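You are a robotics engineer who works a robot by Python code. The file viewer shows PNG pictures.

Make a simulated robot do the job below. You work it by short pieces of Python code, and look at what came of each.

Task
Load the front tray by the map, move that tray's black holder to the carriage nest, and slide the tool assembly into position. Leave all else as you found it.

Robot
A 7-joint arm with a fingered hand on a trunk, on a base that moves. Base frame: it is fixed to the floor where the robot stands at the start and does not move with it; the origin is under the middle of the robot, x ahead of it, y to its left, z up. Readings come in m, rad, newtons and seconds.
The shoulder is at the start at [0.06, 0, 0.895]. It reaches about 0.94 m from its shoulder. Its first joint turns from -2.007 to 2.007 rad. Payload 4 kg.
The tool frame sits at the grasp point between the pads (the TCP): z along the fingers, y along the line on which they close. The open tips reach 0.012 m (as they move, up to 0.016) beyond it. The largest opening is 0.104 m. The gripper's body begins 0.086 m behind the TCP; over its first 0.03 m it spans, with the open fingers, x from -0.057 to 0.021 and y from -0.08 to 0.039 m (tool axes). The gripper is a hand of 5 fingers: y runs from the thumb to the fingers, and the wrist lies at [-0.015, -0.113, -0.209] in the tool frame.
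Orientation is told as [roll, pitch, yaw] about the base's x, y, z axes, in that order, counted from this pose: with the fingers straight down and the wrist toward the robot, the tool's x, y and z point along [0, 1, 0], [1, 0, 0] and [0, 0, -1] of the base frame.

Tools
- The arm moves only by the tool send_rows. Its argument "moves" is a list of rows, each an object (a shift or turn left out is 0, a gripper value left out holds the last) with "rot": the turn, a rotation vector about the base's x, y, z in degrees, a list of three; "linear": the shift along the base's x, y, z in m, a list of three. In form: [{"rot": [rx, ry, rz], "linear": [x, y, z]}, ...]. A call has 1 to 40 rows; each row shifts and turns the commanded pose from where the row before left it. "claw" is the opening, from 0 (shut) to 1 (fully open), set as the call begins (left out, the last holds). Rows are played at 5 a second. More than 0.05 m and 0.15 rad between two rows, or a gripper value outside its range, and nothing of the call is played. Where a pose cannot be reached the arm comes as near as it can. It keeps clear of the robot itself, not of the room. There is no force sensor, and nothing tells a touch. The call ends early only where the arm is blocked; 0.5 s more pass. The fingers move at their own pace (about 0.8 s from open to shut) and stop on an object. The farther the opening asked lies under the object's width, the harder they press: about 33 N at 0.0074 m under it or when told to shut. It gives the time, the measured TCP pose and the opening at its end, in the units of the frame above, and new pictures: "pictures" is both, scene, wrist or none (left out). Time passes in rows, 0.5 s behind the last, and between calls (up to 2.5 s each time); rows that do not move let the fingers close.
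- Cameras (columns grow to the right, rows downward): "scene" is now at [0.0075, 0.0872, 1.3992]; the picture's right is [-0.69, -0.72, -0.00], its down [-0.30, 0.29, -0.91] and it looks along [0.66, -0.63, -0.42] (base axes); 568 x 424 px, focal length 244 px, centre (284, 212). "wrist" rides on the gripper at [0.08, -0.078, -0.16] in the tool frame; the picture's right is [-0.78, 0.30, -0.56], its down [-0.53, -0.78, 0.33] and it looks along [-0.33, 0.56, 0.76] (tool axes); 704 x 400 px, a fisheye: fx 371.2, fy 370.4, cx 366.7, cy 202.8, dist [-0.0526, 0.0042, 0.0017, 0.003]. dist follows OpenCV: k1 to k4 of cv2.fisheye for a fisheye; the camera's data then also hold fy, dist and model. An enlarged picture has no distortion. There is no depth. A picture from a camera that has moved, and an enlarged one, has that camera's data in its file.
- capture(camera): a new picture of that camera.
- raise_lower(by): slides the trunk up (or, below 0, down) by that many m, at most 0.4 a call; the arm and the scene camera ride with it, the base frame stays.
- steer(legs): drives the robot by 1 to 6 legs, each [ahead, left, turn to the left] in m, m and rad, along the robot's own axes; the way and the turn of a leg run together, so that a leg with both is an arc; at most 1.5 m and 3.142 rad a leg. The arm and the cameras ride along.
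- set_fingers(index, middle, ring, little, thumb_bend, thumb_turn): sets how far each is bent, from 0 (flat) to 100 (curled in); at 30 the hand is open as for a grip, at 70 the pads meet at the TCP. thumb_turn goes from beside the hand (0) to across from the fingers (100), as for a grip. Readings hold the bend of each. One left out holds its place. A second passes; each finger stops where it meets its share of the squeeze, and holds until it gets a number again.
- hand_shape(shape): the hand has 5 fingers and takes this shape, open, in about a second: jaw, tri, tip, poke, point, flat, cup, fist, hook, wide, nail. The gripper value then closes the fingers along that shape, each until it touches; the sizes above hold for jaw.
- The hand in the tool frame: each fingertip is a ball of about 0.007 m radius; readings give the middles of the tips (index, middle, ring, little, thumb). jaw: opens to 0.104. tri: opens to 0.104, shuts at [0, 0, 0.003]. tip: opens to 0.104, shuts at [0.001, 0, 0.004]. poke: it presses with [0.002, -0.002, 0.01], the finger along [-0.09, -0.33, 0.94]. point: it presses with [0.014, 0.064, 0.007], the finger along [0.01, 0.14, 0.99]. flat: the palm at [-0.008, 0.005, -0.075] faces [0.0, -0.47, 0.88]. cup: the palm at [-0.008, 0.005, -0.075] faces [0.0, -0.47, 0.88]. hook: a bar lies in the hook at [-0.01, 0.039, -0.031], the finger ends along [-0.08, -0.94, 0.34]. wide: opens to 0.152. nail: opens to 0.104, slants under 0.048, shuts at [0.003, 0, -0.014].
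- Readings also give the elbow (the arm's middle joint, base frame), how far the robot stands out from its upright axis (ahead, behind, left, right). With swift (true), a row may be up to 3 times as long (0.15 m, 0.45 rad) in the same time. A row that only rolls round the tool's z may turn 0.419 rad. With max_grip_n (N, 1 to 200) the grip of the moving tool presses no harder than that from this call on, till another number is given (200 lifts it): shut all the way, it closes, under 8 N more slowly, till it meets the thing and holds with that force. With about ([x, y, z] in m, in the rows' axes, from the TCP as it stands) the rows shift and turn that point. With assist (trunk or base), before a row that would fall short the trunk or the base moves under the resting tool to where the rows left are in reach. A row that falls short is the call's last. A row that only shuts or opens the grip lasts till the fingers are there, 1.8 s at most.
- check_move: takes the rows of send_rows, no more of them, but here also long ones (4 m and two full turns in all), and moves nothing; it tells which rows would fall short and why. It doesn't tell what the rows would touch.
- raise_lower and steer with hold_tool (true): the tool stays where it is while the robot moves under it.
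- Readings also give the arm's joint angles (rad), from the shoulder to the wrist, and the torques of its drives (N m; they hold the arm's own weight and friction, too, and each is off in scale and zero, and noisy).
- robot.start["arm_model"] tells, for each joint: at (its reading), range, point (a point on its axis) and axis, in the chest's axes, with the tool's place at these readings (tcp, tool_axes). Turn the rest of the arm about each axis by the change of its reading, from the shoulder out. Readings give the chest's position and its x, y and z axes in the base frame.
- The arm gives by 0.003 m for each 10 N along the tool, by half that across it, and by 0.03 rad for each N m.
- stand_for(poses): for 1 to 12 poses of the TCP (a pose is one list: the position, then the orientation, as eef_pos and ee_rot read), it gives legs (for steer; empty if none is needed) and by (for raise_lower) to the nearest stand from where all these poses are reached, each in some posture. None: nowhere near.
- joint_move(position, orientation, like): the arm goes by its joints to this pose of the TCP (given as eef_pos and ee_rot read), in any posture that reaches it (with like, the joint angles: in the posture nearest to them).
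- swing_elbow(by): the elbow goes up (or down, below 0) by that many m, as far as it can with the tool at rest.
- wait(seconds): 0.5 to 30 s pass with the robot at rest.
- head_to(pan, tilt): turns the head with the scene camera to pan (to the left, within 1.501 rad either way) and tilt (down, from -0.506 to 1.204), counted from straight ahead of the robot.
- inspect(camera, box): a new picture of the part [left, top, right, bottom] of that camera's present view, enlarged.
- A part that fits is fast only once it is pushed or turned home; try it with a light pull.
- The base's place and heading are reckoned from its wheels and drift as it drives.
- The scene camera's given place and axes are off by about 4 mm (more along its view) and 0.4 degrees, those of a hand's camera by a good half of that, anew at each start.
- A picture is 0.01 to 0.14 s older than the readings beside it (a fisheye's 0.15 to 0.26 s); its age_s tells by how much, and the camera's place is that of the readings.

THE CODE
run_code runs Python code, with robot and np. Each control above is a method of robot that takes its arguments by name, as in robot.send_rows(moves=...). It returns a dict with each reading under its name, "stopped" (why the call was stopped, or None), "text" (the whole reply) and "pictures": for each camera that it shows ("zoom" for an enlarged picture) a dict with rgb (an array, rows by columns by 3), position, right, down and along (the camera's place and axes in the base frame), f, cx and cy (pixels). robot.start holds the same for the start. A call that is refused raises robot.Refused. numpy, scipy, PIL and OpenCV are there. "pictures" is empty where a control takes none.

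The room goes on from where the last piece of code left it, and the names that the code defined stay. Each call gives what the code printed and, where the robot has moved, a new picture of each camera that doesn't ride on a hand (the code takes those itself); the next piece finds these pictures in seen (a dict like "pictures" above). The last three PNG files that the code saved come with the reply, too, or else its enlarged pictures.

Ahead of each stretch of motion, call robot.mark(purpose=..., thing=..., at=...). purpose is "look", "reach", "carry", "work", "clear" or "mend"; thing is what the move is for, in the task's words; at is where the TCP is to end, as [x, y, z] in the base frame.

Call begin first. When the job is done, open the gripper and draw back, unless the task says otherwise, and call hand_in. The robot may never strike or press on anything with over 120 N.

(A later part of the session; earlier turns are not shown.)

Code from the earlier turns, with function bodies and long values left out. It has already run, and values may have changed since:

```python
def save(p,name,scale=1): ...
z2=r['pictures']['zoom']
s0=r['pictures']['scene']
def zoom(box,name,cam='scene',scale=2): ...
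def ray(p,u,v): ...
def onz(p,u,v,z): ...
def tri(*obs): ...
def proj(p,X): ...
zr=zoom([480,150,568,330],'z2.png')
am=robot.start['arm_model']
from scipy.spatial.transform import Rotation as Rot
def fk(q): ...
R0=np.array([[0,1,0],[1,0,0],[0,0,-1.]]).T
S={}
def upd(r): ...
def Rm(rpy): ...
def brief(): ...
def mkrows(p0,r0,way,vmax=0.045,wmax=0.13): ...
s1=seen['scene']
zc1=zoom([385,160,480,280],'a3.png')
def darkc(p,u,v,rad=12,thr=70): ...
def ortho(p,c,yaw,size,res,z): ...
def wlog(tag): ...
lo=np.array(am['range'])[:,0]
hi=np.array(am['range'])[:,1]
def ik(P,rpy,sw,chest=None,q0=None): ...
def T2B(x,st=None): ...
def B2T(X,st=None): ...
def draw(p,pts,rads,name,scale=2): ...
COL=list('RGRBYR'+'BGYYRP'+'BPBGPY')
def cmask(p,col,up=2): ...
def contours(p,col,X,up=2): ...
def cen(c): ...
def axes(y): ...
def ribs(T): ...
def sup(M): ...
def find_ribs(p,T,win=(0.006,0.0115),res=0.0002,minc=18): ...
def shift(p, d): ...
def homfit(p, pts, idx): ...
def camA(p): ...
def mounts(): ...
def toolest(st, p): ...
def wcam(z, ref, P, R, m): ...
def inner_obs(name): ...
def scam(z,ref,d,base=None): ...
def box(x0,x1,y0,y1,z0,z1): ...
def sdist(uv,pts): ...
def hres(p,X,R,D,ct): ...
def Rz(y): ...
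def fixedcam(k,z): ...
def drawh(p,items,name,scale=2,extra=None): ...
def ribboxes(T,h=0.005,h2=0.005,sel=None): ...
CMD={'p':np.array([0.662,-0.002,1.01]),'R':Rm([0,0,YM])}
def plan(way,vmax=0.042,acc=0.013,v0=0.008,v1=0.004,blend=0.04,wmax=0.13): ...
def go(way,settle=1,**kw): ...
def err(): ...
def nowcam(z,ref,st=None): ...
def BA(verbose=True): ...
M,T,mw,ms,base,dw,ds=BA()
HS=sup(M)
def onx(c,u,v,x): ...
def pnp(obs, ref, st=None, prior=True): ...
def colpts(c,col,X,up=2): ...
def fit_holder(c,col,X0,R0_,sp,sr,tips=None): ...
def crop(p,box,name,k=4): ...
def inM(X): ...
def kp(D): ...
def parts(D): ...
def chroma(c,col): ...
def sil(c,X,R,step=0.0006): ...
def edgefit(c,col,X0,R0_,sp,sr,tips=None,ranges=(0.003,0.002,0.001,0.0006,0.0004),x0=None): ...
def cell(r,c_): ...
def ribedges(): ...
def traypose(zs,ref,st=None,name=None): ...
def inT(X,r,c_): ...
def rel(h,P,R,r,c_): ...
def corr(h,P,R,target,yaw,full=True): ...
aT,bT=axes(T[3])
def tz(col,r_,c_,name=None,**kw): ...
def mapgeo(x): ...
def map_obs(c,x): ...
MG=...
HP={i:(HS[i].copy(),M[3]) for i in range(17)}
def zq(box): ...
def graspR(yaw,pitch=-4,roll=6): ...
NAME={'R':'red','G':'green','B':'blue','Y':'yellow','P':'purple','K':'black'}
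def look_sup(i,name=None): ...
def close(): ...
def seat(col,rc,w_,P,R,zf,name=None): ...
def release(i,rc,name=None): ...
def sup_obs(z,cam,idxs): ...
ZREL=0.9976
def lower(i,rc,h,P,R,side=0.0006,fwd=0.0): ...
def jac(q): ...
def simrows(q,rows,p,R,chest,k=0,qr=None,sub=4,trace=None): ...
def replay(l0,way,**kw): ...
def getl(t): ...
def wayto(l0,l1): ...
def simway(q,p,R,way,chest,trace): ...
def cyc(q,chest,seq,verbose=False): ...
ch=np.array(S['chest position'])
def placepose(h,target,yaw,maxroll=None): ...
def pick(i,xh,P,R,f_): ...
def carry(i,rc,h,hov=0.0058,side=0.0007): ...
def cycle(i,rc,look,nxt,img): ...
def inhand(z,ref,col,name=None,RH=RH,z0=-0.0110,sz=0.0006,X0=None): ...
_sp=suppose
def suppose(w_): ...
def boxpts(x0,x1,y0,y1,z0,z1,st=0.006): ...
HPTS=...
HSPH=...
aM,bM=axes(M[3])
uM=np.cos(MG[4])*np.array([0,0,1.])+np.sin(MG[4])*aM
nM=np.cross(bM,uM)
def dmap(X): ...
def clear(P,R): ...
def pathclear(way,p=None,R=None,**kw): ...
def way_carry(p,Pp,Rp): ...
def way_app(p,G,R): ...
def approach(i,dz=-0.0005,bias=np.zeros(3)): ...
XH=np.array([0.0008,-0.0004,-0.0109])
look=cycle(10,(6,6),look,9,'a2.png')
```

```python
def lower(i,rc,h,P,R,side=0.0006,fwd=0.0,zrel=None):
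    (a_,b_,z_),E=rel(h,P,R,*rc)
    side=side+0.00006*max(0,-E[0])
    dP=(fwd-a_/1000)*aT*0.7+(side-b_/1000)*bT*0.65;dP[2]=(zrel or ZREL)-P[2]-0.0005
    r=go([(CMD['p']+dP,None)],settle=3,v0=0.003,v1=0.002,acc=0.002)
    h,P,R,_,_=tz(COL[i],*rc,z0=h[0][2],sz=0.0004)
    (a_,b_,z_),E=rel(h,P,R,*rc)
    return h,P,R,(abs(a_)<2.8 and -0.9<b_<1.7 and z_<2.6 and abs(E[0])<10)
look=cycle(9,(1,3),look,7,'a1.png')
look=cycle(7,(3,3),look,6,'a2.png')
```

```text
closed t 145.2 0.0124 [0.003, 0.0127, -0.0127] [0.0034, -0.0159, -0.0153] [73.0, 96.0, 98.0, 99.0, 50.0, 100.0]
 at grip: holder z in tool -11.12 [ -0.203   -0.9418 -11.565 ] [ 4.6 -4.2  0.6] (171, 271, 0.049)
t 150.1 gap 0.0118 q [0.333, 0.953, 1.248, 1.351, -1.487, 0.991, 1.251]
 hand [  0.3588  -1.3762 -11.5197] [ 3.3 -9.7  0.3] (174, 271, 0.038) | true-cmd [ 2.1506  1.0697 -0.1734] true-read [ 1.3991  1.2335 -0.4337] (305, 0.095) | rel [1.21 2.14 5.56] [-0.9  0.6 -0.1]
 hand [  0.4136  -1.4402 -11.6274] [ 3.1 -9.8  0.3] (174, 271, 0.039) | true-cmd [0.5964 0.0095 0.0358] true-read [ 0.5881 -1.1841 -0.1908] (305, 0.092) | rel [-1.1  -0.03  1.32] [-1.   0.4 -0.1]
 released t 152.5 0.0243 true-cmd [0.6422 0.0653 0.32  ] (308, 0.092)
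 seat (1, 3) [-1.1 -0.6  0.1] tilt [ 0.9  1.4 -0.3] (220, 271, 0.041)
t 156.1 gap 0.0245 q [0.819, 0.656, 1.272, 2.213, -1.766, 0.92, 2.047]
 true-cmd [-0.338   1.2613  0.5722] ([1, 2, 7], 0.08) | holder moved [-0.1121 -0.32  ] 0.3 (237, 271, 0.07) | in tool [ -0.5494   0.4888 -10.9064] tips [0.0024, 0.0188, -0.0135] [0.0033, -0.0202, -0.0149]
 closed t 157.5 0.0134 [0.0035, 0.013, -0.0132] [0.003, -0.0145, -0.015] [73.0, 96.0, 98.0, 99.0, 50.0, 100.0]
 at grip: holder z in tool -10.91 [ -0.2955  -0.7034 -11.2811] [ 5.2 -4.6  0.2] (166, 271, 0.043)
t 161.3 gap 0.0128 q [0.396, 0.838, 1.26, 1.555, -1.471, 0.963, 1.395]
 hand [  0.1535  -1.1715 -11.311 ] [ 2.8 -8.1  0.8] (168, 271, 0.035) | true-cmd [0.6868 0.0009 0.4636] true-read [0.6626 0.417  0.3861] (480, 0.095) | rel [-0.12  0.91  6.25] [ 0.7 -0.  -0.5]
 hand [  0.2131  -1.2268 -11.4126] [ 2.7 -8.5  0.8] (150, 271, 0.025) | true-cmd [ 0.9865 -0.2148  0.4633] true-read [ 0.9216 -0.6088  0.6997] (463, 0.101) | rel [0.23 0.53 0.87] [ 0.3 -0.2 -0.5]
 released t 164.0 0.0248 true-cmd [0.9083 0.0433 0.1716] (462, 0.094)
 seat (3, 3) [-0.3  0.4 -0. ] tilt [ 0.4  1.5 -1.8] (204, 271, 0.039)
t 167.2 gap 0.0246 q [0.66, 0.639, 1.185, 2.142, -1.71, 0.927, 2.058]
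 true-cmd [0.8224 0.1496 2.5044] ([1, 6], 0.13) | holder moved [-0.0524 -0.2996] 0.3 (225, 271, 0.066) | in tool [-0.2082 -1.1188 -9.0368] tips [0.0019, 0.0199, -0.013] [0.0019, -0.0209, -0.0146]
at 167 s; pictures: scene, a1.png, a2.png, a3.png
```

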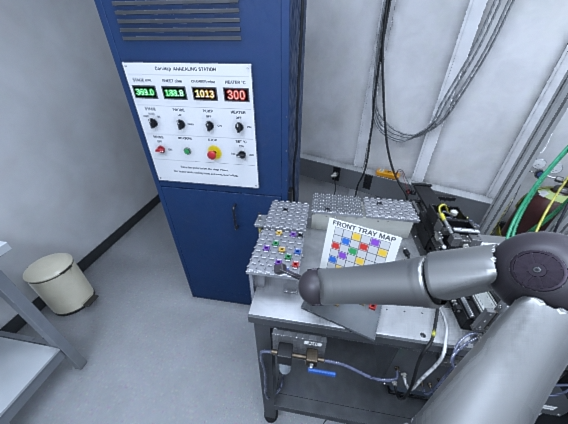

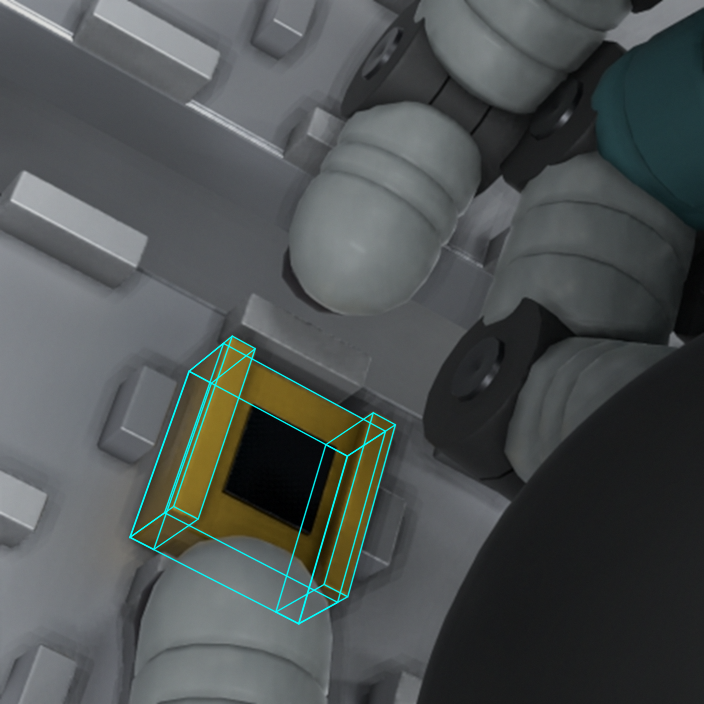

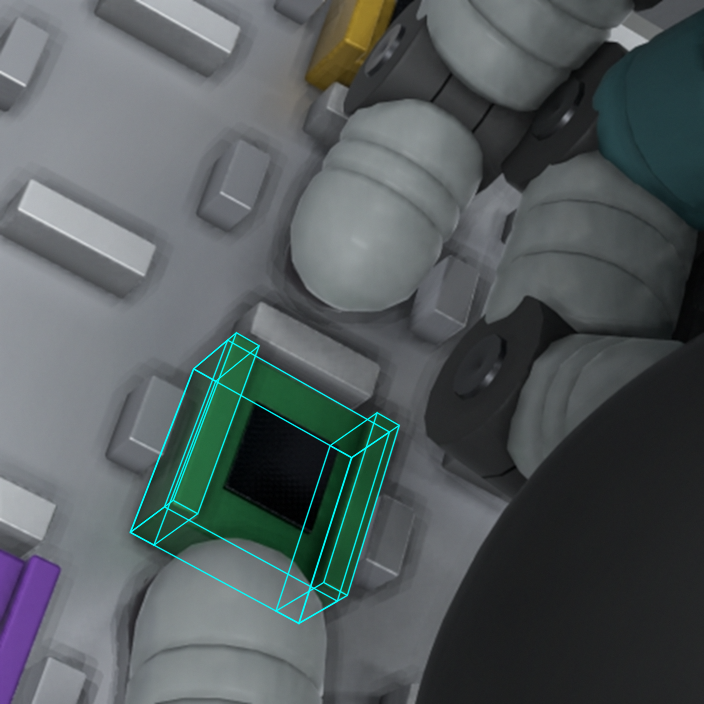

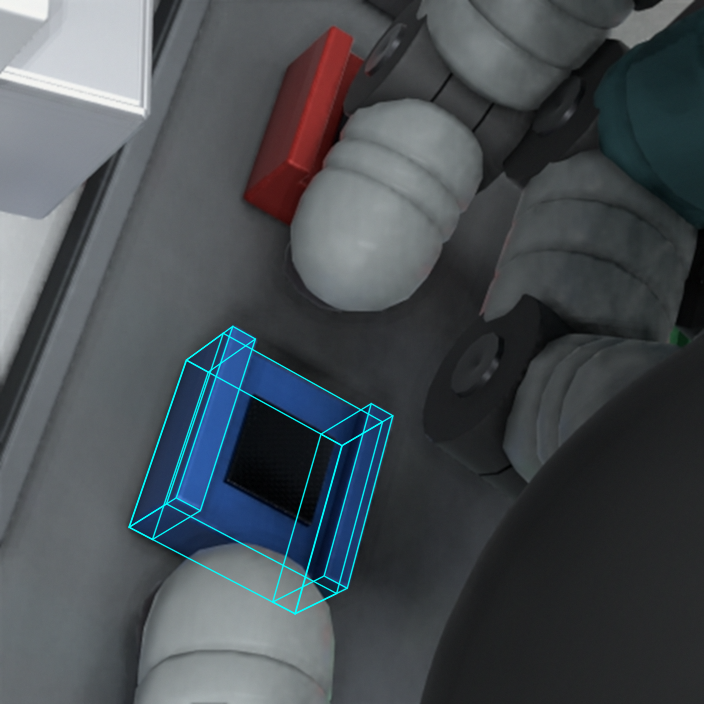

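```python
cycle(6,(2,2),look,None,'a1.png')
def graspL(yaw,tilt=20,pitch=-6): return Rz(yaw+np.pi/2)@Rot.from_euler('xy',[-tilt,pitch],degrees=True).as_matrix()@R0
for tilt in(10,15,20,25):
    Rg=graspL(M[3],tilt);print(tilt,'tool z',Rg[:,2],[round(clear(HS[i]-Rg@np.array([0.003,-0.0005,-0.0095]),Rg),4) for i in(5,3,0)],
      'tray',[round(clear(cell(*rc)+[0,0,-0.004],graspL(T[3],tilt)),3) for rc in[(3,1),(7,3),(2,4),(7,1),(5,1),(6,2)]])
zs=zoom([220,170,320,270],'a2.png')
```

```text
corrected [-0.8663 -0.4949 -2.0023]
 closed t 169.2 0.0118 [0.0027, 0.0136, -0.0131] [0.0029, -0.0164, -0.0142] [73.0, 97.0, 98.0, 99.0, 50.0, 100.0]
 at grip: holder z in tool -10.65 [  1.0673  -1.0495 -11.1208] [ 4.4 -6.   0.3] (184, 271, 0.052)
t 172.9 gap 0.011 q [0.29, 0.894, 1.21, 1.407, -1.457, 0.988, 1.33]
 hand [  1.6172  -1.5891 -11.0867] [ 3.4 -9.7  1.1] (190, 271, 0.038) | true-cmd [ 0.5952 -1.1967  0.4821] true-read [ 2.0272 -0.1869  0.4668] (252, 0.098) | rel [-0.14 -0.3   6.23] [-1.   0.9 -0.9]
 hand [  1.6639  -1.6195 -11.1536] [  3.4 -10.3   1.2] (182, 271, 0.039) | true-cmd [ 0.5782 -0.9963  0.5807] true-read [0.4823 0.7212 0.3986] (238, 0.097) | rel [-0.13  0.52  0.93] [-1.5  0.9 -0.9]
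 released t 175.6 0.0249 true-cmd [ 0.5059 -1.0313  0.7381] (231, 0.094)
 seat (2, 2) [-0.3 -0.3  0.1] tilt [ 0.6  1.  -0.5] (224, 271, 0.026)
10 tool z [ 0.2009  0.0196 -0.9794] [np.float64(-0.0015), np.float64(-0.0015), np.float64(-0.0015)] tray [np.float64(0.063), np.float64(0.103), np.float64(0.005), np.float64(0.127), np.float64(0.089), np.float64(0.093)]
15 tool z [ 0.2772 -0.0183 -0.9606] [np.float64(-0.0014), np.float64(-0.0014), np.float64(-0.0014)] tray [np.float64(0.068), np.float64(0.107), np.float64(0.005), np.float64(0.139), np.float64(0.098), np.float64(0.105)]
20 tool z [ 0.3514 -0.0561 -0.9345] [np.float64(-0.0014), np.float64(-0.0014), np.float64(-0.0013)] tray [np.float64(0.074), np.float64(0.111), np.float64(0.007), np.float64(0.151), np.float64(0.108), np.float64(0.115)]
25 tool z [ 0.4229 -0.0934 -0.9013] [np.float64(0.0021), np.float64(0.002), np.float64(0.002)] tray [np.float64(0.081), np.float64(0.116), np.float64(0.013), np.float64(0.156), np.float64(0.119), np.float64(0.121)]
at 176 s; pictures: scene, a1.png, a2.png
```

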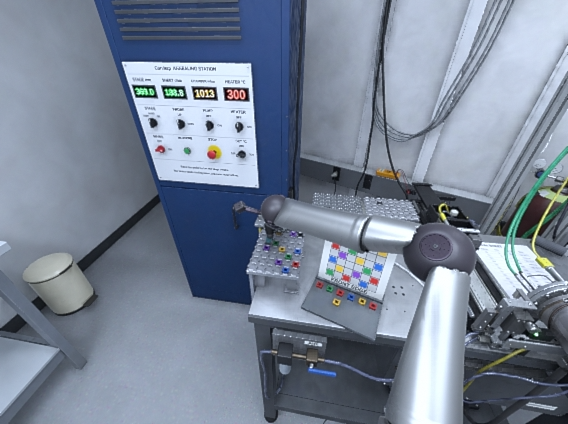

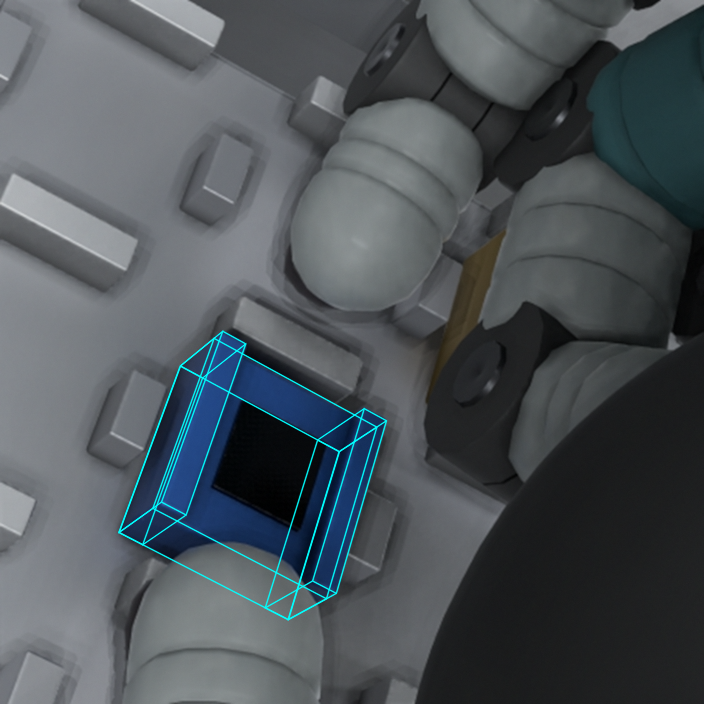

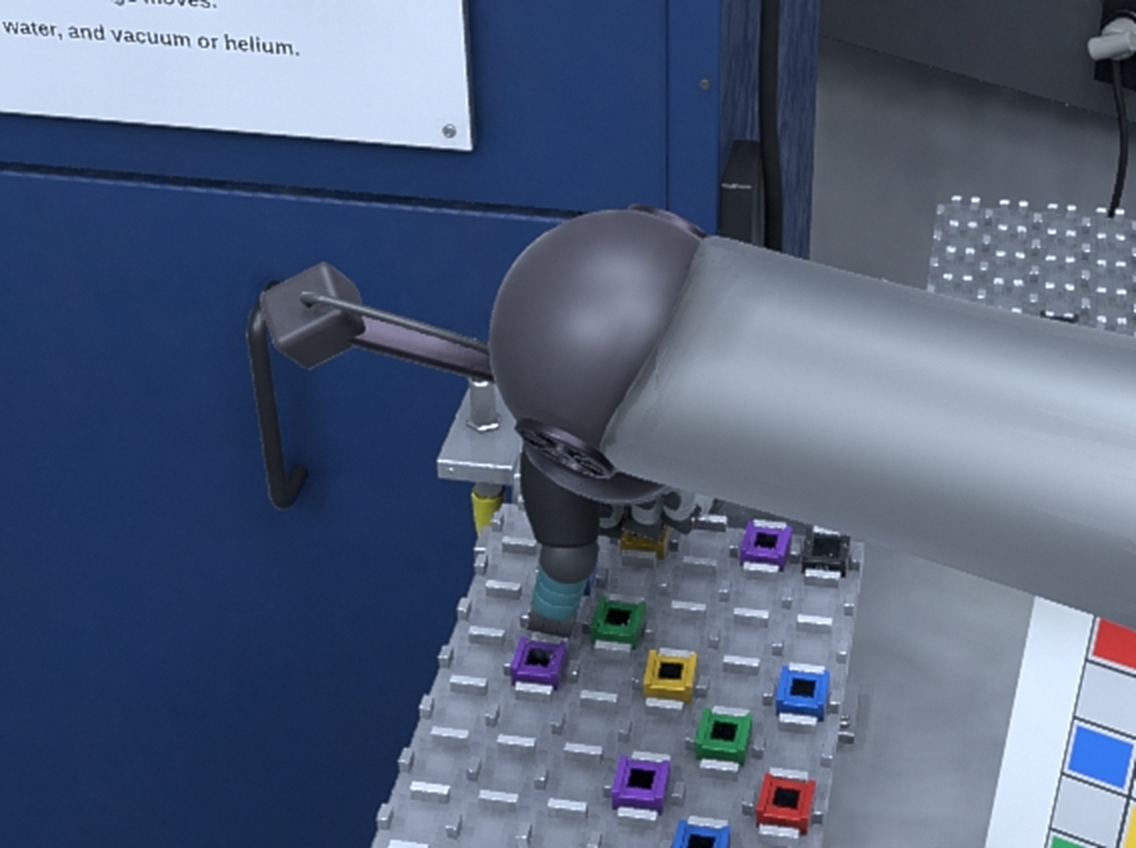

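```python
print('tube top',tri((scam(zc1,s1,ms+ds[1],base),947/2,362/2),(scam(zr,s0,ms+ds[0],base),870/2,78/2),(z2,371,112)))
HPTS=np.vstack([boxpts(-0.058,0.022,-0.06,0.04,-0.129,-0.075),boxpts(-0.052,0,-0.015,0.04,-0.075,-0.046),boxpts(-0.037,0,-0.012,0.04,-0.046,-0.031),boxpts(-0.019,0,-0.008,0.04,-0.035,-0.025),boxpts(-0.006,0.016,0.02,0.056,-0.07,-0.025),boxpts(-0.006,0.012,0.01,0.044,-0.03,-0.014),boxpts(-0.012,0.022,-0.068,-0.03,-0.09,-0.02)])
XN=np.array([0.001,-0.0006,-0.007])   # where the nails bite, tool frame
def graspLpose(i,tilt=19,pitch=-5,depth=0.0027,fwd=0.001,side=0.0):
    X,yaw=HP[i];R=graspL(yaw,tilt,pitch);a,b=axes(yaw)
    return X-[0,0,depth]-fwd*a+side*b-R@XN,R
def way_appL(p,G,R):
    way=[([p[0]-0.002,p[1],1.032],None,0.015),([0.73,0.2,1.045],graspL(-0.75,12),0.06)]
    return way+[(G-0.045*aM+[0,0,0.105],R,0.05),(G-0.008*aM+[0,0,0.022],R,0.012),(G,R)]
def way_carryL(p,R,Pp,Rp):
    return [(p-0.006*aM+[0,0,0.022],None,0.012),(p-0.045*aM+[0,0,0.105],None,0.05),([0.73,0.2,1.04],Rp,0.06),(Pp+[0,0,0.028],Rp,0.025),(Pp,Rp)]
seqL=[(5,(7,3)),(4,(6,2)),(3,(5,1)),(2,(2,4)),(1,(7,1)),(0,(3,1))]
q=np.array(S['joint angles']);p,R=CMD['p'],CMD['R'];tr=[]
for i,rc in seqL:
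    G,Rg=graspLpose(i);wy=way_appL(p,G,Rg);c1=pathclear(wy,p,R);q,p,R=simway(q,p,R,wy,ch,tr);qs=q;E=fk(q)[2][[3,5]]+ch
    Rp=graspL(T[3],10,-3);Pp=cell(*rc)+[0,0,-0.004];wy=way_carryL(p,R,Pp,Rp);c2=pathclear(wy,p,R);q,p,R=simway(q,p,R,wy,ch,tr)
    print(i,rc,'clear in %.3f grasp %.4f out %.3f cell %.3f'%(c1[:-15].min(),c1[-1],c2[15:].min(),c2[-1]),qs.round(2),E[0].round(2),E[1].round(2),q.round(2))
tr=np.array(tr);print(tr.min(0),tr.max(0),np.abs(np.diff(tr,axis=0)).max(0),np.abs(tr[:,5]).min())
```

```text
tube top (array([ 0.6664, -0.4287,  1.1211]), [0.0038, 0.0029, 0.0059])
5 (7, 3) clear in 0.071 grasp 0.0044 out 0.085 cell 0.108 [ 1.55  1.59  1.76  2.06 -1.28  0.98 -0.76] [ 0.33 -0.3   1.04] [ 0.63 -0.13  1.1 ] [ 0.68  1.23  1.74  1.7  -1.08  0.98 -0.46]
4 (6, 2) clear in 0.072 grasp 0.0044 out 0.087 cell 0.100 [ 1.48  1.51  1.72  2.07 -1.3   0.88 -0.68] [ 0.35 -0.3   1.07] [ 0.64 -0.1   1.1 ] [ 0.58  1.23  1.69  1.57 -1.06  0.98 -0.51]
3 (5, 1) clear in 0.074 grasp 0.0044 out 0.086 cell 0.097 [ 1.39  1.42  1.67  2.06 -1.31  0.79 -0.59] [ 0.38 -0.29  1.1 ] [ 0.65 -0.07  1.1 ] [ 0.47  1.23  1.64  1.43 -1.05  0.99 -0.56]
2 (2, 4) clear in 0.072 grasp 0.0044 out 0.015 cell 0.015 [ 1.3   1.34  1.61  2.05 -1.33  0.7  -0.5 ] [ 0.41 -0.28  1.13] [ 0.67 -0.04  1.1 ] [ 0.51  1.31  1.67  1.18 -0.99  1.14 -0.84]
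1 (7, 1) clear in 0.016 grasp 0.0044 out 0.091 cell 0.134 [ 1.2   1.26  1.55  2.02 -1.34  0.63 -0.4 ] [ 0.44 -0.26  1.15] [ 0.68 -0.01  1.1 ] [ 0.54  1.14  1.63  1.63 -1.03  0.89 -0.44]
0 (3, 1) clear in 0.072 grasp 0.0044 out 0.075 cell 0.075 [ 1.09  1.17  1.49  1.99 -1.35  0.55 -0.32] [ 0.47 -0.24  1.18] [0.7  0.02 1.1 ] [ 0.39  1.25  1.6   1.21 -0.98  1.05 -0.72]
[ 0.2878  0.7493  1.205   1.1612 -1.4605  0.5527 -0.8444] [ 1.5802  1.5883  2.036   2.1413 -0.9078  1.1791  1.3322] [0.1663 0.1367 0.1085 0.2048 0.1115 0.1201 0.2326] 0.5527268598984295
at 176 s; pictures: none, as the robot has not moved
```

```python
import inspect as _ins
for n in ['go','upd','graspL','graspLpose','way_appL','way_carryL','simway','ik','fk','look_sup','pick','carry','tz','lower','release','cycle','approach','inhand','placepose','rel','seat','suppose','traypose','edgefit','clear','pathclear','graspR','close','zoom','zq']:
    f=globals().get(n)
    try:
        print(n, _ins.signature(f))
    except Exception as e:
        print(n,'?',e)
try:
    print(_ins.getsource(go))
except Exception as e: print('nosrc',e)
r=robot.capture(camera='scene')
from PIL import Image
Image.fromarray(r['pictures']['scene']['rgb']).resize((1136,848),Image.LANCZOS).save('s.png')
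```

```text
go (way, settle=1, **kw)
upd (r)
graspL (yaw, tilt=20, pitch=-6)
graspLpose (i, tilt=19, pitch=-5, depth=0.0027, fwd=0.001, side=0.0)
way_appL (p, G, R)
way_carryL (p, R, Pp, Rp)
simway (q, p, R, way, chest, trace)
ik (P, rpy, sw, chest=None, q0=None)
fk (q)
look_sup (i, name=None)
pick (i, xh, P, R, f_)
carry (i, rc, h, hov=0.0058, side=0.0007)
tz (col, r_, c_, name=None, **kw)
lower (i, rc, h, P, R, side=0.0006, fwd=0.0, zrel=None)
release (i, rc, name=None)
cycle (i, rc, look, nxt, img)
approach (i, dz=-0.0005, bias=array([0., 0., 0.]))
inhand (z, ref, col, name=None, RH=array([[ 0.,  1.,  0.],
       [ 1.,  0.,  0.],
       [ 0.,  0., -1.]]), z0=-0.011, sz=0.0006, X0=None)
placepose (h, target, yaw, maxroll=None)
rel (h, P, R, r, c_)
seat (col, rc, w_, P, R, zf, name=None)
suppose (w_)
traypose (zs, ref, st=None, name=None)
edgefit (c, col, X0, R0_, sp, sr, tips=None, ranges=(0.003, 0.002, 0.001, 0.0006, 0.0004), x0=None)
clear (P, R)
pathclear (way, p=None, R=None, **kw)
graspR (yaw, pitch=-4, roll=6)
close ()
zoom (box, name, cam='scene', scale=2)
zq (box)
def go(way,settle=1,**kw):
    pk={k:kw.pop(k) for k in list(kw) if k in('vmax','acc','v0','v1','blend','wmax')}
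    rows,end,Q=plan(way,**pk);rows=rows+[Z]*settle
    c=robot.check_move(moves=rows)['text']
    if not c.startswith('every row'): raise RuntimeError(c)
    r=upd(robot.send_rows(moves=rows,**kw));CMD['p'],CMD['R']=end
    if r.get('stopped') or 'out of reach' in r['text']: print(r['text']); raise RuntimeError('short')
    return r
at 176 s; pictures: s.png
```

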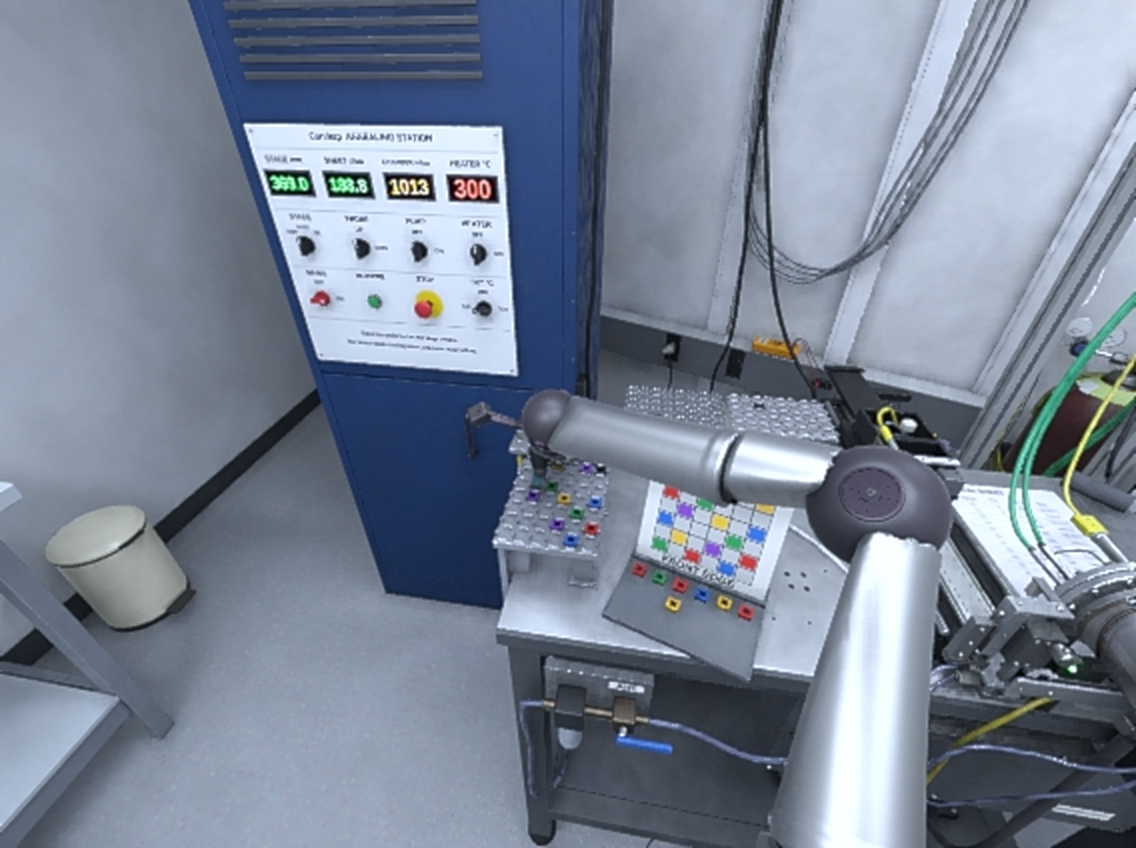

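```python
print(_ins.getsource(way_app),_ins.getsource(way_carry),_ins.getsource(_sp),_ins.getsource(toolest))
print(lo,hi,ch,S['chest position'],S['elbow'],S['joint angles'])
def rpyof(R): return Rot.from_matrix(R@R0.T).as_euler('xyz')
np.set_printoptions(precision=3,suppress=True,linewidth=170)
for i in (5,0):
    G,R=graspLpose(i);print(i,G,rpyof(R), G+R@np.array([-0.015,-0.113,-0.209]))
    q0=np.array(S['joint angles'])
    for sw in (1.0,0.8,0.6,0.4,0.2,0.0,-0.3):
        q,E=ik(G,rpyof(R),sw,q0=q0);q0=q;print('  sw',sw,q,E,'lim',np.minimum(q-lo,hi-q).min().round(2))
Rp=graspL(T[3],10,-3)
for rc in ((7,3),(2,4)):
    G=cell(*rc);print(rc,G);q0=np.array(S['joint angles'])
    for sw in (1.0,0.8,0.6,0.4,0.2,0.0,-0.3):
        q,E=ik(G,rpyof(Rp),sw,q0=q0);q0=q;print('  sw',sw,q,E,'lim',np.minimum(q-lo,hi-q).min().round(2))
```

```text
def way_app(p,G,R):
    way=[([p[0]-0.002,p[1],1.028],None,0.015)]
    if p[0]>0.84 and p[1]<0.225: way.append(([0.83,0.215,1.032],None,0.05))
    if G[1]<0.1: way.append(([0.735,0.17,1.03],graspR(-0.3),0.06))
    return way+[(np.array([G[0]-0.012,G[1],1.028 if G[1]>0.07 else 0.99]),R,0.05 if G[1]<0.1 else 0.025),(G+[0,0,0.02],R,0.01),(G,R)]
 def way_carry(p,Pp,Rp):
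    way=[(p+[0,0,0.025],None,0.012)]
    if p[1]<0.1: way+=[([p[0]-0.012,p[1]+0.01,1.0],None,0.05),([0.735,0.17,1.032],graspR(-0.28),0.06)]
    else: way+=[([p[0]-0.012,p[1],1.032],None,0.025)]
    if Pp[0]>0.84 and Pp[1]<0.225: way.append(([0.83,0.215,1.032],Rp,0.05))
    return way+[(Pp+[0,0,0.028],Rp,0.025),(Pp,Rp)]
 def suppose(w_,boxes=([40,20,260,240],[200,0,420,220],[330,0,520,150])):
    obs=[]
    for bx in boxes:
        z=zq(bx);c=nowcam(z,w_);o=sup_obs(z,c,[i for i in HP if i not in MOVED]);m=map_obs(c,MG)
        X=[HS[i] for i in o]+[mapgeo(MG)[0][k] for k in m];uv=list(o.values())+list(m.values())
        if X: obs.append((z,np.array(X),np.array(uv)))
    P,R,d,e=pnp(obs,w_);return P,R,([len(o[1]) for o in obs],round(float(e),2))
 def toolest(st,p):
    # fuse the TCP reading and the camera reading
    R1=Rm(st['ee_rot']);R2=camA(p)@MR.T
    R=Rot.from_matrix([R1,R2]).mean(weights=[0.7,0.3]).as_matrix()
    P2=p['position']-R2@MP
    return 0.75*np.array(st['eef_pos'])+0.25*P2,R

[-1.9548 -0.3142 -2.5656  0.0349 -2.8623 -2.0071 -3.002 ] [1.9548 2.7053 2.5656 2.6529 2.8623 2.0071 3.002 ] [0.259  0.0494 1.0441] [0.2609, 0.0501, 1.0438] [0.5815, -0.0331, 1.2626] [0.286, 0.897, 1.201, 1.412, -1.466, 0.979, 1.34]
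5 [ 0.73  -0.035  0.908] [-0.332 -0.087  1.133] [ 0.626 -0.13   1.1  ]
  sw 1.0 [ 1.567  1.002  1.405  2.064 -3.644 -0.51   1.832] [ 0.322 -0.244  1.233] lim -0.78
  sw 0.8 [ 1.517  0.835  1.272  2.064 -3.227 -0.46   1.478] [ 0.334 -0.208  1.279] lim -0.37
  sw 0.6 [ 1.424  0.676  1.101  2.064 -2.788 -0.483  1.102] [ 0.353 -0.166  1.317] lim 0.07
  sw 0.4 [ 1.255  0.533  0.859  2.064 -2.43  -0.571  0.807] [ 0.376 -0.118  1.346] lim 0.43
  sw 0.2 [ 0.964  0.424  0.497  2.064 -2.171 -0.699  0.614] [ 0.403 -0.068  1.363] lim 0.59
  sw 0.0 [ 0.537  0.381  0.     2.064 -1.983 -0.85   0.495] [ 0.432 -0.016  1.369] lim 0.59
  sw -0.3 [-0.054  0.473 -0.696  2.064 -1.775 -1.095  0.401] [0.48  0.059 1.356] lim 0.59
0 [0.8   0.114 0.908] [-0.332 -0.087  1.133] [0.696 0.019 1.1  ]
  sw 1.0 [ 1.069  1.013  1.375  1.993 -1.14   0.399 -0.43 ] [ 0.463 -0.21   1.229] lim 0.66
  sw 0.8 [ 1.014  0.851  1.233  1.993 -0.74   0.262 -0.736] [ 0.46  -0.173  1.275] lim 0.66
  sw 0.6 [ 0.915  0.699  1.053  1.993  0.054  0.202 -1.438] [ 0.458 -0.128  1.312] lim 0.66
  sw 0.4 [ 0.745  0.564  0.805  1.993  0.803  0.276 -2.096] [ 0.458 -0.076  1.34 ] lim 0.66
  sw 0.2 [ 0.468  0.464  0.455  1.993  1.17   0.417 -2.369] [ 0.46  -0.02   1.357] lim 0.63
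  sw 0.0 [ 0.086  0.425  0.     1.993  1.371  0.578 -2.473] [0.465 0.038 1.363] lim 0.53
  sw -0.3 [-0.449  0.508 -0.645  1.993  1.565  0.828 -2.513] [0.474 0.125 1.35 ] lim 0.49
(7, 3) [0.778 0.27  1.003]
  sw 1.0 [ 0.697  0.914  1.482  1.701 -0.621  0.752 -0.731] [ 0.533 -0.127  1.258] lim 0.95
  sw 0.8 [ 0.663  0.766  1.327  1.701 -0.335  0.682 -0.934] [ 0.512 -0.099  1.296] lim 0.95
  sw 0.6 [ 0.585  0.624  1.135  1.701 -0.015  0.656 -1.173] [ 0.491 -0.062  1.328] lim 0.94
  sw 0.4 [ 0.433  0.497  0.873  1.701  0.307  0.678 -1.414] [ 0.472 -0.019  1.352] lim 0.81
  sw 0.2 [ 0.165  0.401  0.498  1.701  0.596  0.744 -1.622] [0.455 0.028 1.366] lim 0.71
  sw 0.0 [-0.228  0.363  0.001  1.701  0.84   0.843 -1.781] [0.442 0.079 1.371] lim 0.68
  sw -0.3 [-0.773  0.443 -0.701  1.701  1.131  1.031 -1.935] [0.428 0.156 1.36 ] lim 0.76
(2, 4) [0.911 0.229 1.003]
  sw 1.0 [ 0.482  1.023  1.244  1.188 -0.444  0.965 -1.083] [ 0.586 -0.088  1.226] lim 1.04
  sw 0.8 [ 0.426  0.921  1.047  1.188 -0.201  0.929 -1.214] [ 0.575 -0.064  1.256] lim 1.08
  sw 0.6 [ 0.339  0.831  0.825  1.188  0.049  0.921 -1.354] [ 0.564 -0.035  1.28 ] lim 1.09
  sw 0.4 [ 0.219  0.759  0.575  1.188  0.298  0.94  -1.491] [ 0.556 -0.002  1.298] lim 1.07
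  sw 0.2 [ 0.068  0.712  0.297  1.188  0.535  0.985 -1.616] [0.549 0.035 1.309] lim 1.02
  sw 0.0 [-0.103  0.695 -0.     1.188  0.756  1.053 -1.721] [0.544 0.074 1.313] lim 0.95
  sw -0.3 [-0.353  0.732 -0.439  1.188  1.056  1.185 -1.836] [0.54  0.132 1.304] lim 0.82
at 176 s; pictures: none, as the robot has not moved
```

```python
ch=np.array(S['chest position'])
def swv(q):
    pts=fk(q)[2];sh=np.array(am['point'][1]);W=pts[5];n=W-sh;n/=np.linalg.norm(n);up=np.array([0,0,1.])-n*n[2];up/=np.linalg.norm(up);rt=np.cross(n,up)
    e=pts[3]-sh;return np.arctan2(e@rt,e@up)
print(swv(S['joint angles']))
def simall(q,p,R,seq,verbose=True):
    out=[]
    for i,rc in seq:
        tr=[];G,Rg=graspLpose(i)
        q,p,R=simway(q,p,R,way_appL(p,G,Rg),ch,tr);qa=q.copy()
        Rp=graspL(T[3],16,-8);Pp=cell(*rc)+[0,0,0.001]
        q,p,R=simway(q,p,R,way_carryL(p,R,Pp,Rp),ch,tr);tr=np.array(tr)
        E=np.array([fk(x)[2][3]+ch for x in tr])
        print(i,'grasp',qa.round(2),'sw %.2f'%swv(qa),'tray sw %.2f'%swv(q),'minE y %.2f z %.2f'%(E[:,1].min(),E[:,2].min()),'lim %.2f'%np.minimum(tr-lo,hi-tr).min(),'min|q6| %.2f'%np.abs(tr[:,5]).min(),'maxdq %.2f'%np.abs(np.diff(tr,axis=0)).max())
    return q,p,R
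p0=CMD['p']+[0,0,0.0];
for sw in (0.5,0.25,0.1,0.0,-0.2):
    q0,E=ik(p0,rpyof(CMD['R']),sw);print('start sw',sw,q0,E)
    simall(q0,p0,CMD['R'],seqL)
```

```text
0.8652835190045068
start sw 0.5 [ 0.111  0.702  0.795  1.419 -1.142  0.741  1.269] [0.545 0.026 1.311]
5 grasp [ 1.59  1.37  1.64  2.06 -1.08  0.78 -0.88] sw 1.43 tray sw 1.18 minE y -0.29 z 1.11 lim 0.29 min|q6| 0.47 maxdq 0.19
4 grasp [ 1.5   1.3   1.6   2.07 -1.1   0.69 -0.79] sw 1.35 tray sw 1.19 minE y -0.29 z 1.14 lim 0.37 min|q6| 0.54 maxdq 0.18
3 grasp [ 1.4   1.23  1.55  2.07 -1.11  0.61 -0.69] sw 1.27 tray sw 1.21 minE y -0.27 z 1.16 lim 0.46 min|q6| 0.53 maxdq 0.20
2 grasp [ 1.3   1.16  1.5   2.05 -1.13  0.53 -0.6 ] sw 1.18 tray sw 1.39 minE y -0.26 z 1.16 lim 0.55 min|q6| 0.53 maxdq 0.20
1 grasp [ 1.19  1.09  1.45  2.03 -1.15  0.47 -0.5 ] sw 1.10 tray sw 1.12 minE y -0.24 z 1.16 lim 0.58 min|q6| 0.47 maxdq 0.22
0 grasp [ 1.07  1.02  1.38  1.99 -1.16  0.41 -0.42] sw 1.01 tray sw 1.29 minE y -0.22 z 1.18 lim 0.60 min|q6| 0.41 maxdq 0.18
start sw 0.25 [-0.107  0.608  0.431  1.419 -0.84   0.604  1.126] [0.519 0.072 1.331]
5 grasp [ 1.58  1.07  1.46  2.06 -0.65  0.55 -1.19] sw 1.08 tray sw 0.88 minE y -0.26 z 1.21 lim 0.20 min|q6| 0.35 maxdq 0.34
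4 grasp [ 1.48  1.02  1.42  2.07 -0.65  0.47 -1.11] sw 1.02 tray sw 0.89 minE y -0.25 z 1.23 lim 0.28 min|q6| 0.39 maxdq 0.24
3 grasp [ 1.37  0.96  1.38  2.07 -0.64  0.4  -1.05] sw 0.95 tray sw 0.91 minE y -0.23 z 1.24 lim 0.38 min|q6| 0.39 maxdq 0.25
2 grasp [ 1.26  0.91  1.33  2.05 -0.63  0.34 -0.98] sw 0.89 tray sw 1.09 minE y -0.21 z 1.21 lim 0.48 min|q6| 0.34 maxdq 0.26
1 grasp [ 1.13  0.87  1.27  2.03 -0.64  0.29 -0.89] sw 0.83 tray sw 0.84 minE y -0.19 z 1.22 lim 0.58 min|q6| 0.29 maxdq 0.26
0 grasp [ 1.    0.82  1.2   1.99 -0.63  0.24 -0.83] sw 0.76 tray sw 1.01 minE y -0.18 z 1.23 lim 0.60 min|q6| 0.24 maxdq 0.19
start sw 0.1 [-0.274  0.579  0.178  1.419 -0.612  0.539  0.991] [0.505 0.103 1.337]
5 grasp [ 1.11  0.47  0.67  2.06  0.87  0.64 -2.45] sw 0.29 tray sw 0.36 minE y -0.09 z 1.34 lim 0.19 min|q6| 0.34 maxdq 0.63
4 grasp [ 0.85  0.42  0.47  2.07  1.03  0.65 -2.51] sw 0.19 tray sw 0.30 minE y -0.06 z 1.35 lim 0.24 min|q6| 0.48 maxdq 0.24
3 grasp [ 0.61  0.4   0.3   2.07  1.16  0.64 -2.53] sw 0.12 tray sw 0.24 minE y -0.03 z 1.35 lim 0.27 min|q6| 0.47 maxdq 0.27
2 grasp [ 0.39  0.39  0.15  2.05  1.26  0.63 -2.53] sw 0.06 tray sw 0.14 minE y -0.00 z 1.32 lim 0.29 min|q6| 0.48 maxdq 0.28
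1 grasp [ 0.21  0.4   0.05  2.03  1.33  0.61 -2.51] sw 0.02 tray sw 0.08 minE y 0.02 z 1.32 lim 0.32 min|q6| 0.50 maxdq 0.33
0 grasp [ 0.09  0.43  0.    1.99  1.37  0.58 -2.47] sw -0.00 tray sw 0.02 minE y 0.04 z 1.33 lim 0.32 min|q6| 0.48 maxdq 0.33
start sw 0.0 [-0.393  0.573  0.002  1.419 -0.439  0.506  0.878] [0.496 0.124 1.338]
5 grasp [ 0.82  0.4   0.33  2.06  1.04  0.75 -2.58] sw 0.13 tray sw 0.23 minE y -0.05 z 1.34 lim 0.24 min|q6| 0.34 maxdq 0.48
4 grasp [ 0.62  0.38  0.2   2.07  1.15  0.73 -2.58] sw 0.08 tray sw 0.20 minE y -0.03 z 1.36 lim 0.26 min|q6| 0.49 maxdq 0.24
3 grasp [ 0.41  0.38  0.07  2.07  1.24  0.72 -2.58] sw 0.03 tray sw 0.14 minE y -0.00 z 1.35 lim 0.28 min|q6| 0.48 maxdq 0.27
2 grasp [ 0.21  0.39 -0.06  2.05  1.32  0.7  -2.56] sw -0.02 tray sw 0.02 minE y 0.02 z 1.32 lim 0.29 min|q6| 0.49 maxdq 0.28
1 grasp [ 0.04  0.41 -0.16  2.03  1.39  0.68 -2.53] sw -0.06 tray sw 0.00 minE y 0.05 z 1.33 lim 0.32 min|q6| 0.50 maxdq 0.33
0 grasp [-0.08  0.43 -0.2   1.99  1.43  0.65 -2.49] sw -0.08 tray sw -0.09 minE y 0.05 z 1.33 lim 0.32 min|q6| 0.48 maxdq 0.33
start sw -0.2 [-0.626  0.595 -0.345  1.419 -0.049  0.475  0.608] [0.48  0.166 1.334]
5 grasp [ 0.35  0.39 -0.22  2.06  1.22  0.92 -2.68] sw -0.08 tray sw 0.03 minE y 0.01 z 1.34 lim 0.25 min|q6| 0.35 maxdq 0.37
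4 grasp [ 0.17  0.39 -0.31  2.07  1.3   0.89 -2.66] sw -0.12 tray sw -0.02 minE y 0.03 z 1.37 lim 0.26 min|q6| 0.50 maxdq 0.24
3 grasp [-0.01  0.41 -0.42  2.06  1.38  0.88 -2.64] sw -0.17 tray sw -0.10 minE y 0.05 z 1.35 lim 0.28 min|q6| 0.49 maxdq 0.26
2 grasp [-0.2   0.44 -0.54  2.05  1.46  0.87 -2.61] sw -0.22 tray sw -0.28 minE y 0.05 z 1.32 lim 0.29 min|q6| 0.49 maxdq 0.30
1 grasp [-0.37  0.49 -0.65  2.03  1.53  0.87 -2.56] sw -0.29 tray sw -0.21 minE y 0.05 z 1.32 lim 0.32 min|q6| 0.50 maxdq 0.34
0 grasp [-0.49  0.52 -0.7   1.99  1.58  0.85 -2.51] sw -0.33 tray sw -0.41 minE y 0.05 z 1.31 lim 0.32 min|q6| 0.48 maxdq 0.36
at 176 s; pictures: none, as the robot has not moved
```

```python
G,Rg=graspLpose(5)
robot.mark(purpose='reach',thing='red holder',at=G.tolist())
p=CMD['p'].copy()
r=go([([p[0]-0.002,p[1],1.025],None,0.015),([p[0]-0.03,p[1]-0.008,1.045],None)],settle=0)
r=upd(robot.swing_elbow(by=0.09));print(r['text'][:400]);brief();print(err(),swv(S['joint angles']))
ch=np.array(S['chest position'])
def way_appL(p,G,R):
    way=[([p[0]-0.002,p[1],1.032],None,0.015)] if p[2]<1.02 else []
    return way+[([0.73,0.2,1.045],graspL(-0.75,12),0.06),(G-0.045*aM+[0,0,0.105],R,0.05),(G-0.008*aM+[0,0,0.022],R,0.012),(G,R)]
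simall(np.array(S['joint angles']),CMD['p'],CMD['R'],seqL)
way=way_appL(CMD['p'],G,Rg);print(pathclear(way).round(3)[::3])
rows,_,_=plan(way);print(len(rows),robot.check_move(moves=rows)['text'])
```

```text
time_s: 178.9
eef_pos: [0.8884, 0.2715, 1.0442]
ee_rot: [0.151, -0.046, -0.117]
finger_gap: 0.0249
shape: nail
bend: [71.0, 93.0, 95.0, 96.0, 50.0, 100.0]
fingertips: [[0.0023, 0.0199, -0.0137], [-0.0091, -0.0047, -0.0467], [-0.0248, -0.0073, -0.0556], [-0.0369, -0.008, -0.0621], [0.0028, -0.0214, -0.0143]]
joint angles: [-0.058, 0.48, 0.492, 1.468, -0.752, 0.679, 1.054]
joint torques: [-0.21, -18
t 178.9 pos [0.8884, 0.2715, 1.0442] rot [0.151, -0.046, -0.117] gap 0.0249 q [-0.058, 0.48, 0.492, 1.468, -0.752, 0.679, 1.054] elbow [0.4816, 0.0558, 1.3546]
(array([-0.   ,  0.   , -0.001]), array([-0.006,  0.004,  0.001])) 0.23788120523787862
5 grasp [ 1.56  1.    1.41  2.06 -0.5   0.51 -1.31] sw 1.00 tray sw 0.80 minE y -0.24 z 1.23 lim 0.18 min|q6| 0.35 maxdq 0.38
4 grasp [ 1.47  0.95  1.38  2.07 -0.5   0.44 -1.24] sw 0.95 tray sw 0.82 minE y -0.23 z 1.25 lim 0.27 min|q6| 0.39 maxdq 0.26
3 grasp [ 1.36  0.9   1.33  2.06 -0.48  0.37 -1.18] sw 0.88 tray sw 0.83 minE y -0.22 z 1.26 lim 0.36 min|q6| 0.37 maxdq 0.28
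2 grasp [ 1.23  0.85  1.28  2.05 -0.45  0.31 -1.13] sw 0.82 tray sw 0.99 minE y -0.20 z 1.23 lim 0.47 min|q6| 0.31 maxdq 0.30
1 grasp [ 1.11  0.82  1.22  2.02 -0.45  0.26 -1.06] sw 0.77 tray sw 0.75 minE y -0.18 z 1.23 lim 0.58 min|q6| 0.26 maxdq 0.29
0 grasp [ 0.97  0.78  1.16  1.99 -0.42  0.22 -1.01] sw 0.71 tray sw 0.90 minE y -0.16 z 1.25 lim 0.61 min|q6| 0.22 maxdq 0.21
[0.102 0.1   0.097 0.094 0.093 0.095 0.099 0.106 0.113 0.113 0.106 0.098 0.09  0.081 0.064 0.041 0.023 0.012 0.006]
19 every row is in reach
fingertips at the last pose, as now bent (base frame): [[0.732, -0.016, 0.923], [0.72, -0.04, 0.956], [0.729, -0.049, 0.969], [0.737, -0.055, 0.979], [0.714, -0.053, 0.919]]
at 179 s; pictures: scene
```

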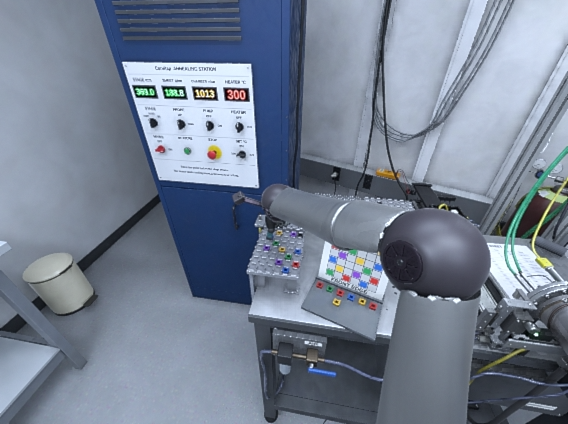

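```python
for sw in (0.12,0.16,0.19,0.21,0.238,0.27,0.3):
    q0,E=ik(CMD['p'],rpyof(CMD['R']),sw);print('sw',sw,end=' ');simall(q0,CMD['p'],CMD['R'],seqL[:1])
tr=[];simway(np.array(S['joint angles']),CMD['p'],CMD['R'],way,ch,tr)
for x in tr: print(x.round(2),(fk(x)[2][3]+ch).round(2),(fk(x)[0]+ch).round(3))
```

```text
sw 0.12 5 grasp [ 1.01  0.44  0.56  2.06  0.94  0.68 -2.5 ] sw 0.23 tray sw 0.32 minE y -0.07 z 1.36 lim 0.22 min|q6| 0.35 maxdq 0.53
sw 0.16 5 grasp [ 1.13  0.47  0.7   2.06  0.84  0.63 -2.43] sw 0.30 tray sw 0.37 minE y -0.09 z 1.35 lim 0.19 min|q6| 0.35 maxdq 0.65
sw 0.19 5 grasp [ 1.53  0.87  1.3   2.06 -0.18  0.47 -1.58] sw 0.84 tray sw 0.65 minE y -0.22 z 1.27 lim 0.14 min|q6| 0.35 maxdq 0.65
sw 0.21 5 grasp [ 1.55  0.93  1.35  2.06 -0.32  0.48 -1.46] sw 0.91 tray sw 0.72 minE y -0.23 z 1.25 lim 0.15 min|q6| 0.35 maxdq 0.49
sw 0.238 5 grasp [ 1.57  1.01  1.41  2.06 -0.51  0.51 -1.3 ] sw 1.01 tray sw 0.80 minE y -0.25 z 1.23 lim 0.18 min|q6| 0.36 maxdq 0.38
sw 0.27 5 grasp [ 1.58  1.08  1.46  2.06 -0.66  0.56 -1.18] sw 1.09 tray sw 0.88 minE y -0.26 z 1.21 lim 0.20 min|q6| 0.36 maxdq 0.31
sw 0.3 5 grasp [ 1.58  1.14  1.5   2.06 -0.77  0.59 -1.1 ] sw 1.16 tray sw 0.94 minE y -0.27 z 1.19 lim 0.22 min|q6| 0.37 maxdq 0.28
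[-0.04  0.47  0.5   1.49 -0.75  0.66  1.03] [0.48 0.06 1.36] [0.885 0.269 1.045]
[-0.01  0.44  0.52  1.54 -0.74  0.62  0.97] [0.47 0.05 1.36] [0.875 0.265 1.045]
[ 0.06  0.39  0.57  1.61 -0.71  0.56  0.86] [0.45 0.04 1.37] [0.858 0.257 1.045]
[ 0.15  0.33  0.64  1.7  -0.66  0.49  0.7 ] [0.43 0.03 1.37] [0.838 0.248 1.045]
[ 0.28  0.28  0.74  1.78 -0.57  0.43  0.5 ] [0.41 0.02 1.38] [0.817 0.239 1.045]
[ 0.44  0.23  0.87  1.85 -0.44  0.39  0.25] [0.39 0.02 1.38] [0.797 0.23  1.045]
[ 0.67  0.19  1.07  1.92 -0.27  0.36 -0.03] [0.37 0.01 1.39] [0.776 0.221 1.045]
[ 0.98  0.17  1.35  1.98 -0.08  0.35 -0.34] [0.35 0.   1.39] [0.756 0.211 1.045]
[ 1.37  0.22  1.7   2.05 -0.01  0.37 -0.58] [ 0.34 -0.02  1.38] [0.736 0.191 1.043]
[ 1.55  0.36  1.84  2.1  -0.1   0.4  -0.7 ] [ 0.32 -0.07  1.37] [0.722 0.154 1.038]
[ 1.63  0.49  1.85  2.13 -0.17  0.45 -0.81] [ 0.31 -0.11  1.35] [0.714 0.114 1.032]
[ 1.7   0.62  1.84  2.14 -0.24  0.51 -0.93] [ 0.29 -0.15  1.33] [0.706 0.075 1.027]
[ 1.75  0.73  1.82  2.13 -0.29  0.6  -1.05] [ 0.28 -0.18  1.3 ] [0.699 0.035 1.021]
[ 1.78  0.84  1.76  2.11 -0.35  0.66 -1.17] [ 0.27 -0.2   1.28] [ 0.695 -0.003  1.008]
[ 1.72  0.91  1.64  2.09 -0.41  0.64 -1.25] [ 0.28 -0.22  1.26] [ 0.705 -0.023  0.975]
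[ 1.65  0.95  1.53  2.08 -0.45  0.58 -1.28] [ 0.3  -0.23  1.25] [ 0.716 -0.029  0.946]
[ 1.6   0.98  1.46  2.07 -0.48  0.54 -1.29] [ 0.31 -0.24  1.24] [ 0.724 -0.033  0.925]
[ 1.57  1.    1.42  2.06 -0.5   0.52 -1.3 ] [ 0.32 -0.24  1.23] [ 0.728 -0.035  0.912]
[ 1.56  1.    1.41  2.06 -0.5   0.51 -1.31] [ 0.32 -0.24  1.23] [ 0.73  -0.035  0.908]
at 179 s; pictures: none, as the robot has not moved
```

```python
way=way_appL(CMD['p'],G,Rg)[:-2]+[(G-0.012*aM+[0,0,0.032],Rg,0.012),(G-0.003*aM+[0,0,0.010],Rg)]
print(pathclear(way).round(3)[-9:])
r=go(way,settle=3,claw=0.235,v1=0.003);brief();print(err())
w_=wlog('s');save(w_,'a1.png',2)
zf=zq([320,190,440,310]);save(zf,'a2.png',1)
```

```text
[0.029 0.024 0.02  0.017 0.015 0.012 0.011 0.01  0.01 ]
t 184.2 pos [0.727, -0.0345, 0.9192] rot [-0.334, -0.091, 1.128] gap 0.0249 q [1.581, 0.96, 1.428, 2.072, -0.443, 0.513, -1.328] elbow [0.3166, -0.2376, 1.2453]
(array([ 0.   , -0.   ,  0.001]), array([ 0.002, -0.004, -0.005]))
at 184 s; pictures: scene, a1.png, a2.png
```

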